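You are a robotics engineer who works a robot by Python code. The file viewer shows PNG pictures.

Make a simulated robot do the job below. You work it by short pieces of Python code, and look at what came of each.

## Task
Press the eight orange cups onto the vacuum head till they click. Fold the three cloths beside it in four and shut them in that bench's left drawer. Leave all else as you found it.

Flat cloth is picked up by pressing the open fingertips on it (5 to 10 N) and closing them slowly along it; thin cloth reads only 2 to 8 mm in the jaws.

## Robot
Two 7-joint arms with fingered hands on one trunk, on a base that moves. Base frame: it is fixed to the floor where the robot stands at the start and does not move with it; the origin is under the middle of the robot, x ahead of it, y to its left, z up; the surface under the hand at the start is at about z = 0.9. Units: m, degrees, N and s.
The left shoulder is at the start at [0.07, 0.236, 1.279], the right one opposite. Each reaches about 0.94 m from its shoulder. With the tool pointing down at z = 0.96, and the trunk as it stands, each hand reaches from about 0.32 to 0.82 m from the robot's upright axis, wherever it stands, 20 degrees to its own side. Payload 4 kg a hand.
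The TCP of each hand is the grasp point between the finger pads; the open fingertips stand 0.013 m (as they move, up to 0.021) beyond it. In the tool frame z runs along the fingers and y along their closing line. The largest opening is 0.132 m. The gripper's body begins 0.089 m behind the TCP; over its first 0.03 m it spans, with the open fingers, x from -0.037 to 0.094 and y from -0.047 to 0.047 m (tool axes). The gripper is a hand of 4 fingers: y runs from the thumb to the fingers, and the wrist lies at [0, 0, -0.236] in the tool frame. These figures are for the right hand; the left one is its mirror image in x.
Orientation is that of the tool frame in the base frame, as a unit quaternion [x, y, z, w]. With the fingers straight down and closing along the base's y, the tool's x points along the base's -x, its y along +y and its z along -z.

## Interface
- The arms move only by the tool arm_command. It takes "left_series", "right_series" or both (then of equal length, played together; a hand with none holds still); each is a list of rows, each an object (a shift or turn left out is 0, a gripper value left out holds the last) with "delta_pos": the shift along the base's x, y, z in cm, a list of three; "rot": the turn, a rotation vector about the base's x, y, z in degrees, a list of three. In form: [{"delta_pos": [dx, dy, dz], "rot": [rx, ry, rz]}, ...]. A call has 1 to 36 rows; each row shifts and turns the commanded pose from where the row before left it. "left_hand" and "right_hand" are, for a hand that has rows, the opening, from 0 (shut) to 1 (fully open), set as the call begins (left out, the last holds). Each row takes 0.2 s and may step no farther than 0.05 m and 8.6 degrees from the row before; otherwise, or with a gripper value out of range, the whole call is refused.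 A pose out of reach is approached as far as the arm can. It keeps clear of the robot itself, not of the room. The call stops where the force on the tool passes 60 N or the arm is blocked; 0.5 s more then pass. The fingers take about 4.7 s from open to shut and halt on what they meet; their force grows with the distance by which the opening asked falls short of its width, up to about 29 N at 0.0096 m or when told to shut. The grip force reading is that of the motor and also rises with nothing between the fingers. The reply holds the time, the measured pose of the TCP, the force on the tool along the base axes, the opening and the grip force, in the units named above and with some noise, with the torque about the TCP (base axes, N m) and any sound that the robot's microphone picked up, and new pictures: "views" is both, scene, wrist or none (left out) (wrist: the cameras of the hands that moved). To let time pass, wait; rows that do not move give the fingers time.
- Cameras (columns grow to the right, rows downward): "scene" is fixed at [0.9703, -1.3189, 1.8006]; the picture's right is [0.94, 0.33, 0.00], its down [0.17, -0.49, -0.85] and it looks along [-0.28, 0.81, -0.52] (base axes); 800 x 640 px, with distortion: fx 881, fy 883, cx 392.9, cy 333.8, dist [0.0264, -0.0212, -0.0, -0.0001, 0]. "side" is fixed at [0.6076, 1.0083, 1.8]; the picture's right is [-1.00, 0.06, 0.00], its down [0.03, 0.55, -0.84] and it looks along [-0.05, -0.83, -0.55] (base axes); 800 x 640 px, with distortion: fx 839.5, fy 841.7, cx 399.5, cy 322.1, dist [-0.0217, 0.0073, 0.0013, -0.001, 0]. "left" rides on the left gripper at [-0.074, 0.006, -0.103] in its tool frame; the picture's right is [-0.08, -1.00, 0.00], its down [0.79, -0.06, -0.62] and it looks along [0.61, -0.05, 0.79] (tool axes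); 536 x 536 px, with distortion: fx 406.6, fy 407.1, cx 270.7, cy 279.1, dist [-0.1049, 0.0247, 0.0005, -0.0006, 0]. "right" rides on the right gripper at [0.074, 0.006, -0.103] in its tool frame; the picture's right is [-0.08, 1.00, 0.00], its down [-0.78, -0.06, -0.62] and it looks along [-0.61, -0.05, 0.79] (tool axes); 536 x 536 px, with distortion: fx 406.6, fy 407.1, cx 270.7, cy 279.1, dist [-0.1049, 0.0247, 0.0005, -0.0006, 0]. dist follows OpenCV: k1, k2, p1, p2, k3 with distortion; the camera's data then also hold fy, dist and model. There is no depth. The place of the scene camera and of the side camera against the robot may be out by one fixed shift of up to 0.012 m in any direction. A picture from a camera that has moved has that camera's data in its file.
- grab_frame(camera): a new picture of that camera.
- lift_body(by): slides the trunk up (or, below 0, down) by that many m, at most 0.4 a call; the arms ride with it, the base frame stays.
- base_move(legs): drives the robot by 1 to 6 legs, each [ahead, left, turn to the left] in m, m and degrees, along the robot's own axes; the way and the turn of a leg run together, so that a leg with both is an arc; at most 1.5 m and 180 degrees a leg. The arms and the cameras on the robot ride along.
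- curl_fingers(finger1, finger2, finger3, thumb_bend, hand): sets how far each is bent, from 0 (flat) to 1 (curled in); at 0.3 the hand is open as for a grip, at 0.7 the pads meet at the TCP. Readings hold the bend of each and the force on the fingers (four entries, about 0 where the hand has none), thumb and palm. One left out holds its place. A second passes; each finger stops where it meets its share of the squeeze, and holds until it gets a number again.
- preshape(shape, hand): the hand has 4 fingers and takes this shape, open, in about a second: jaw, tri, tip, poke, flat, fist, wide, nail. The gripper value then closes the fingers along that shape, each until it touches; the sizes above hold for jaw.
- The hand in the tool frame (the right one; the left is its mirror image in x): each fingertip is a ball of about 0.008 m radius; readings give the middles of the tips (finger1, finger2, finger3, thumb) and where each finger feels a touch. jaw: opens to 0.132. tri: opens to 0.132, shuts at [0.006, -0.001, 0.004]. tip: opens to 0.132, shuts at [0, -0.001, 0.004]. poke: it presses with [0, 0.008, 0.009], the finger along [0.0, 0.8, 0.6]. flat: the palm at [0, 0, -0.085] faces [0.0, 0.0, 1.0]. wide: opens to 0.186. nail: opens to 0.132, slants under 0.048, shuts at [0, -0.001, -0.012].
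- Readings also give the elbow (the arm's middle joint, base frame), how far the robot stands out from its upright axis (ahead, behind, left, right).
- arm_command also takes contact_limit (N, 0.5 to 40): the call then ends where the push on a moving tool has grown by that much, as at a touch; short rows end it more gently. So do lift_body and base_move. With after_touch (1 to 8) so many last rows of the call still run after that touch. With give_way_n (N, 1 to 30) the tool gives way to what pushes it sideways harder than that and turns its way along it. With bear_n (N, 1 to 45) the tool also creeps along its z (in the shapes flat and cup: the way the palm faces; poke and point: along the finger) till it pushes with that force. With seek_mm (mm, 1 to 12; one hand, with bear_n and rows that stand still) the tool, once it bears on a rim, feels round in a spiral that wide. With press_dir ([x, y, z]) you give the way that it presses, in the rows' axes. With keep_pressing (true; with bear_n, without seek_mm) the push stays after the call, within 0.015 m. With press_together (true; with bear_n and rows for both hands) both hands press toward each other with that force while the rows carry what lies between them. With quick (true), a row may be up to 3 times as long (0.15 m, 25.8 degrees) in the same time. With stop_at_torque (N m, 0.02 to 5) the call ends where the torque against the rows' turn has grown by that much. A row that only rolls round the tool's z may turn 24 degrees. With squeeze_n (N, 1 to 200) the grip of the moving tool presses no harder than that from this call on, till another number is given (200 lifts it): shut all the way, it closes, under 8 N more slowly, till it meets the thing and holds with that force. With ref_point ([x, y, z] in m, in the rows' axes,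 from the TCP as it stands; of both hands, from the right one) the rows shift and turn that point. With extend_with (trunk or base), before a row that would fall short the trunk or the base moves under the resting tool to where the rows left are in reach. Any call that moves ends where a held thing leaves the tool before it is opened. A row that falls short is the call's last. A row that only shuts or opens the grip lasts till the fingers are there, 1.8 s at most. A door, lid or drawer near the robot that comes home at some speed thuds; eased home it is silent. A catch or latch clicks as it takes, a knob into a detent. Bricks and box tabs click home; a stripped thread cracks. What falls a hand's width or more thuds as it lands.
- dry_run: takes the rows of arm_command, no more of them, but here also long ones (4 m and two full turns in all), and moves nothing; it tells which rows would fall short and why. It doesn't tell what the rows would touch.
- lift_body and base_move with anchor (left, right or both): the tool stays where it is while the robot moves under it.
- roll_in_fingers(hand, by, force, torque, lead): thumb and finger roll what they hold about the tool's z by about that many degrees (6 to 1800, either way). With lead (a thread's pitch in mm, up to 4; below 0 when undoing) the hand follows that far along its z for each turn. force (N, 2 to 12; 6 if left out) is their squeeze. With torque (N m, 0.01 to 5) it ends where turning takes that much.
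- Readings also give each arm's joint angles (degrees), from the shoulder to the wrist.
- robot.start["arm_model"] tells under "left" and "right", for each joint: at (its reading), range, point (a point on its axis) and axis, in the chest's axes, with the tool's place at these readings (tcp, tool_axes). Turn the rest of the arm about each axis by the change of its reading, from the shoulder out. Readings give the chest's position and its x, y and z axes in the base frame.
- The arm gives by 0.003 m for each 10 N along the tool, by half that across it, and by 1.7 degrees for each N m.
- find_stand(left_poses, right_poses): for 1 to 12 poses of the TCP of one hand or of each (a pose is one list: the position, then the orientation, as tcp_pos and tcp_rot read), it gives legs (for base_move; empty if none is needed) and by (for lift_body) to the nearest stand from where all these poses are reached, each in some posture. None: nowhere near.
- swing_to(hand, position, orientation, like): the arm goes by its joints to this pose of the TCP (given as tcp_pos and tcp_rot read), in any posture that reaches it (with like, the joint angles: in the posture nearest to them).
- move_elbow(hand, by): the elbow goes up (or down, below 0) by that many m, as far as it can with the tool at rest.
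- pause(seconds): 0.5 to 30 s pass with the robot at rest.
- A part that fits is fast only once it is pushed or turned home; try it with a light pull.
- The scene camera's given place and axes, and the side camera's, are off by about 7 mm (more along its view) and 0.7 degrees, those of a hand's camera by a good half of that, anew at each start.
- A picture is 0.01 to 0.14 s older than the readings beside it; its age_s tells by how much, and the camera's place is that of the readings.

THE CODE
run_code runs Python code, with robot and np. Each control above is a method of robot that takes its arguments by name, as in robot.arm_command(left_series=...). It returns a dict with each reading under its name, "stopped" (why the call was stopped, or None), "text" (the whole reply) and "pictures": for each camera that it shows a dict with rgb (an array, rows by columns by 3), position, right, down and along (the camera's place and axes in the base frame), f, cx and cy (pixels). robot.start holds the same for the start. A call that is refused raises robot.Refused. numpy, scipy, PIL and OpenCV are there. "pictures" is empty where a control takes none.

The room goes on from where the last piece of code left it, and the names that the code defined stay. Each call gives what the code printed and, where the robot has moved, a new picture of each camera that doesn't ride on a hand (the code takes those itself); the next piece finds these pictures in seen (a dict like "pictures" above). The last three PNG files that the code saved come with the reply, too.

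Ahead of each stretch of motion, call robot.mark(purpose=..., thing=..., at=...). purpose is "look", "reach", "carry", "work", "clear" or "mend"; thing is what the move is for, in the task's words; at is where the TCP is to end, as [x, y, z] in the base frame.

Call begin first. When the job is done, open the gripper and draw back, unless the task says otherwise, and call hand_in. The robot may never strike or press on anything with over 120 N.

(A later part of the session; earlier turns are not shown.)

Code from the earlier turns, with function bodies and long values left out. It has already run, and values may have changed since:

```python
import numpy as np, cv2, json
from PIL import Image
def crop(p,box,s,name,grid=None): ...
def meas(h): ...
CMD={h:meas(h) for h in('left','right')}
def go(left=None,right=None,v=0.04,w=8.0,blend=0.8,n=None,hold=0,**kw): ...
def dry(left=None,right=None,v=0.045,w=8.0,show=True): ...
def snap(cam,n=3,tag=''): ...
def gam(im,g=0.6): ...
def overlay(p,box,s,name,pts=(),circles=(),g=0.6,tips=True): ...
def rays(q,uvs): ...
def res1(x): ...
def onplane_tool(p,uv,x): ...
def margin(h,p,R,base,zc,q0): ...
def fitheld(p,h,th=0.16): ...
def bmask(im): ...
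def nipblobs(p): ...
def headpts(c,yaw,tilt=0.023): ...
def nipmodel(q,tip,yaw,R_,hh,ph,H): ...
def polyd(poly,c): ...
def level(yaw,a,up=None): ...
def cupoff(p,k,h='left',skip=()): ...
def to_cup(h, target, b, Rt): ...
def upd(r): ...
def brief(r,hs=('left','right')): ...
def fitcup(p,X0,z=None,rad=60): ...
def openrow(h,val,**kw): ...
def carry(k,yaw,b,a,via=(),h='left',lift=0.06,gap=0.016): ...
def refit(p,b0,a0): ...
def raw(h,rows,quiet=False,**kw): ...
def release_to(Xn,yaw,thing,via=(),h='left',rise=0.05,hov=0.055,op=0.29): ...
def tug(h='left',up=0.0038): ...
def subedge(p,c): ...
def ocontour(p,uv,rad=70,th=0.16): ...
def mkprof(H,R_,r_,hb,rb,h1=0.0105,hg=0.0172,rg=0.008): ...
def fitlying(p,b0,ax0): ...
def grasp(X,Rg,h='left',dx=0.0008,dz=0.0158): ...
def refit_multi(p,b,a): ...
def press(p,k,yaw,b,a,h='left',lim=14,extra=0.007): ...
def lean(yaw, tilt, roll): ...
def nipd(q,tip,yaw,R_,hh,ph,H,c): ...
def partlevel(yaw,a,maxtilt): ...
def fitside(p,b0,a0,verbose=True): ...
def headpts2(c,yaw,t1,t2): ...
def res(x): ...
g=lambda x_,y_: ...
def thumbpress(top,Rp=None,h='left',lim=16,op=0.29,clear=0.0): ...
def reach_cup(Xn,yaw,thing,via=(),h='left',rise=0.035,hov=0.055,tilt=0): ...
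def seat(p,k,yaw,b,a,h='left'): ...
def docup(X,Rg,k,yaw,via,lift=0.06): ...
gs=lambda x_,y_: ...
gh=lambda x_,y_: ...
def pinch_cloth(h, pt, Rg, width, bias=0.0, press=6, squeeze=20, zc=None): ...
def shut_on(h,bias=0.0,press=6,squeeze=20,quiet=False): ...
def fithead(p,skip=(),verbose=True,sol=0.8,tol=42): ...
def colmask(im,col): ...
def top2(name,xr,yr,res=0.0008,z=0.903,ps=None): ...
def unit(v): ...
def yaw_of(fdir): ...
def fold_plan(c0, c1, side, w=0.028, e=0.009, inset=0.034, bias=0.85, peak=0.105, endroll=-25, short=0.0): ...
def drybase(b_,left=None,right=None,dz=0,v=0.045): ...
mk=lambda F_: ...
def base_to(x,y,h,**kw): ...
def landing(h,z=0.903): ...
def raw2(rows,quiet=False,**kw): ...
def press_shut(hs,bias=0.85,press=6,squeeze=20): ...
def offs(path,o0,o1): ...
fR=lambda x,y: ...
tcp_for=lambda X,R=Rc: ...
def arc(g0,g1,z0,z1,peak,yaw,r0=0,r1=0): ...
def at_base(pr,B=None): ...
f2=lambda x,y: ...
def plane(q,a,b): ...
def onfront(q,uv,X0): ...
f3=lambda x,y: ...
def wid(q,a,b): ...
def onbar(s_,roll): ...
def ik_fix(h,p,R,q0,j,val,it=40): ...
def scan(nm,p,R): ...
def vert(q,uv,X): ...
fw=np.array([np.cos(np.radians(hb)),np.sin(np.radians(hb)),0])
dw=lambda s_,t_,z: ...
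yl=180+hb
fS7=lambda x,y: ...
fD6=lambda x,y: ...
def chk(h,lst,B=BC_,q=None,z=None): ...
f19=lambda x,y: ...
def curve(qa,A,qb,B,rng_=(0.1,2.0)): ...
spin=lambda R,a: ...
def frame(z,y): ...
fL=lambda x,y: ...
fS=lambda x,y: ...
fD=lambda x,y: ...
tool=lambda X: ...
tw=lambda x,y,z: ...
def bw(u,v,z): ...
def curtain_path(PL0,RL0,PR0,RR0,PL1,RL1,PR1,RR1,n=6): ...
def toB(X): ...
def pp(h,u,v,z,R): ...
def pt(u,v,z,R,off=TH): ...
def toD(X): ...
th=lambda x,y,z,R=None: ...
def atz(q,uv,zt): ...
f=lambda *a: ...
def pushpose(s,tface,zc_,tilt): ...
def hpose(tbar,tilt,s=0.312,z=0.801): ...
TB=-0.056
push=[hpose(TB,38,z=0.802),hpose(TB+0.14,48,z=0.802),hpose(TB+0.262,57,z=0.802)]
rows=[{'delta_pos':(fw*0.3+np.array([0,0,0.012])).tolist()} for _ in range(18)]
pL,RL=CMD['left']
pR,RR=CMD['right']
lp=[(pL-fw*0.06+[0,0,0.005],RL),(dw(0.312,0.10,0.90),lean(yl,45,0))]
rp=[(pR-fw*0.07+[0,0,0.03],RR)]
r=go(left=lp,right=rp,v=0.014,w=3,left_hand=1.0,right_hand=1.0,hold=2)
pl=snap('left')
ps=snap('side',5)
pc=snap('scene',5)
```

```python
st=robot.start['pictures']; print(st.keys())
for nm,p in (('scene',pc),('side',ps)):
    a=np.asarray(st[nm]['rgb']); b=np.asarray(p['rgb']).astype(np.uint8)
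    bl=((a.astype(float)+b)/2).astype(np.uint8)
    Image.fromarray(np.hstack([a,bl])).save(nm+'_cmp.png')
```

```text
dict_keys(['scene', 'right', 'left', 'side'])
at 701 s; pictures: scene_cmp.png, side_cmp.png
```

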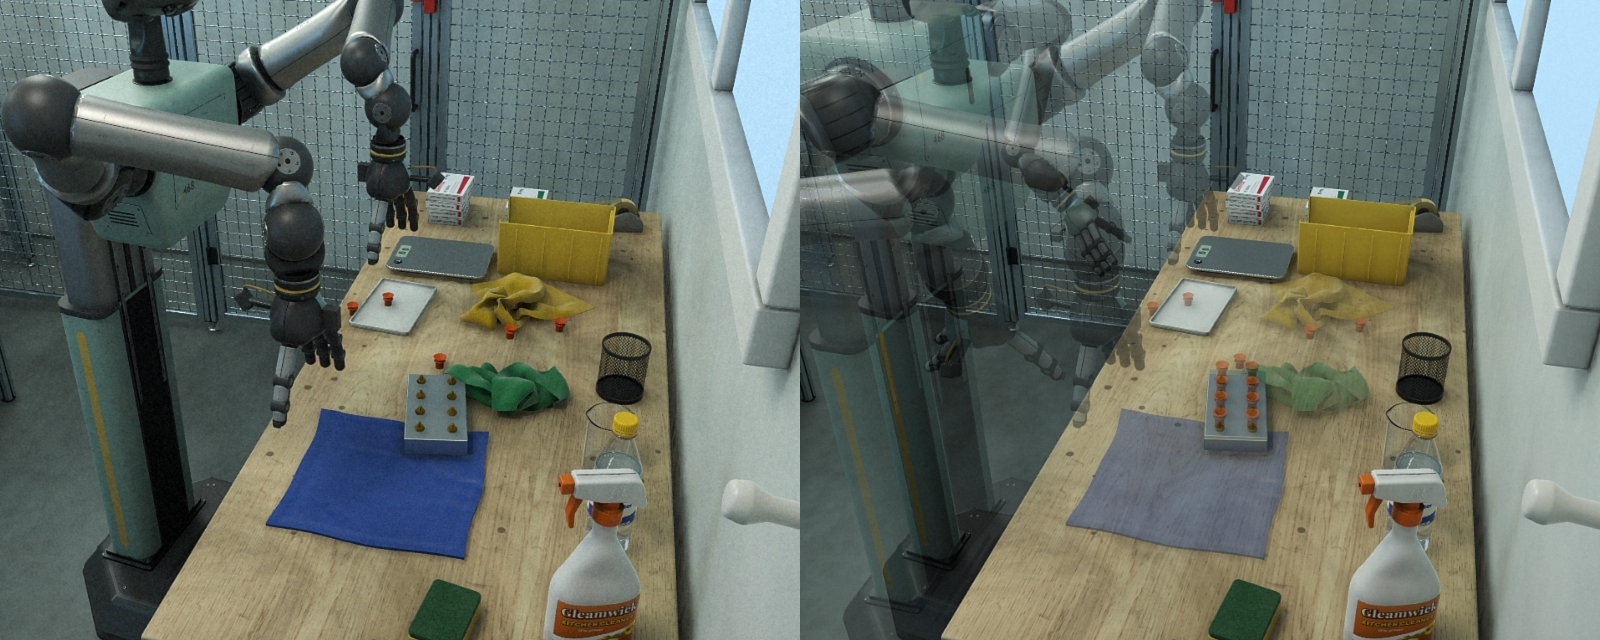

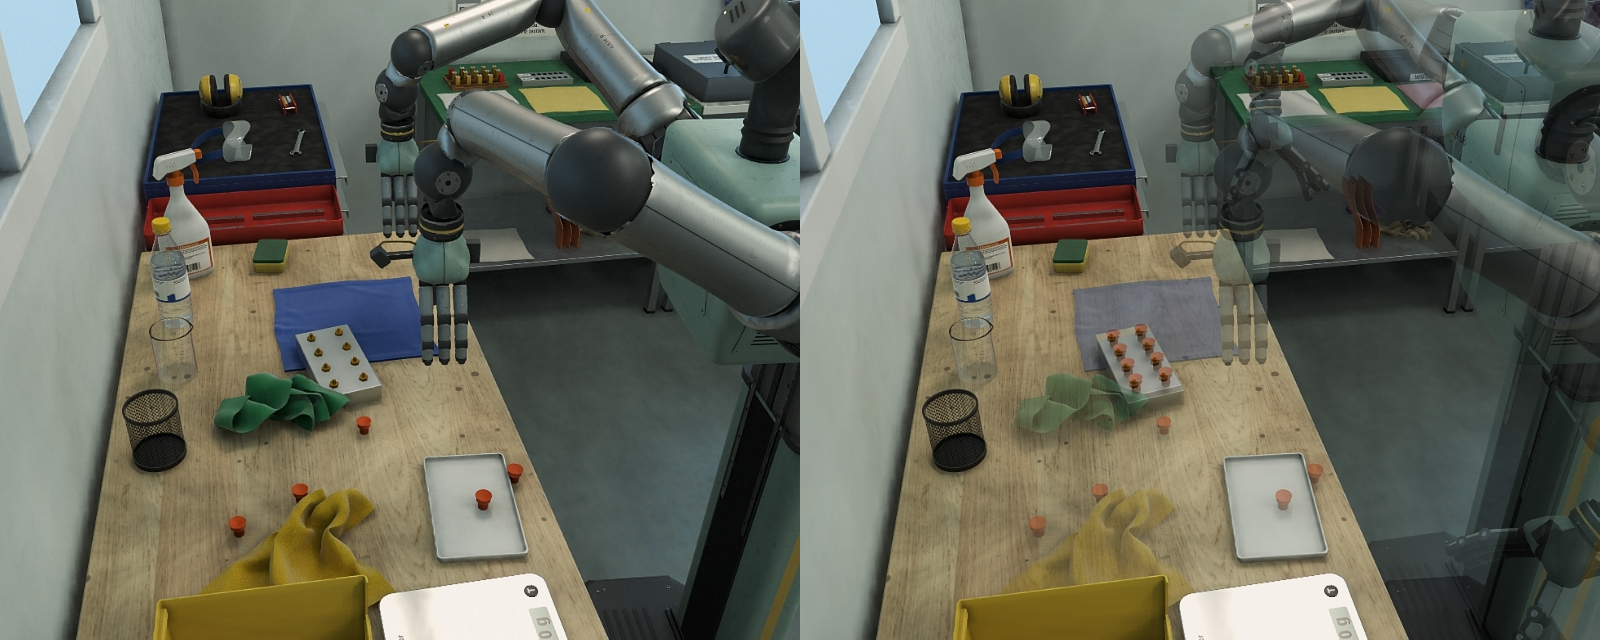

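Request:
hand_in()

```text
Handed in.
```

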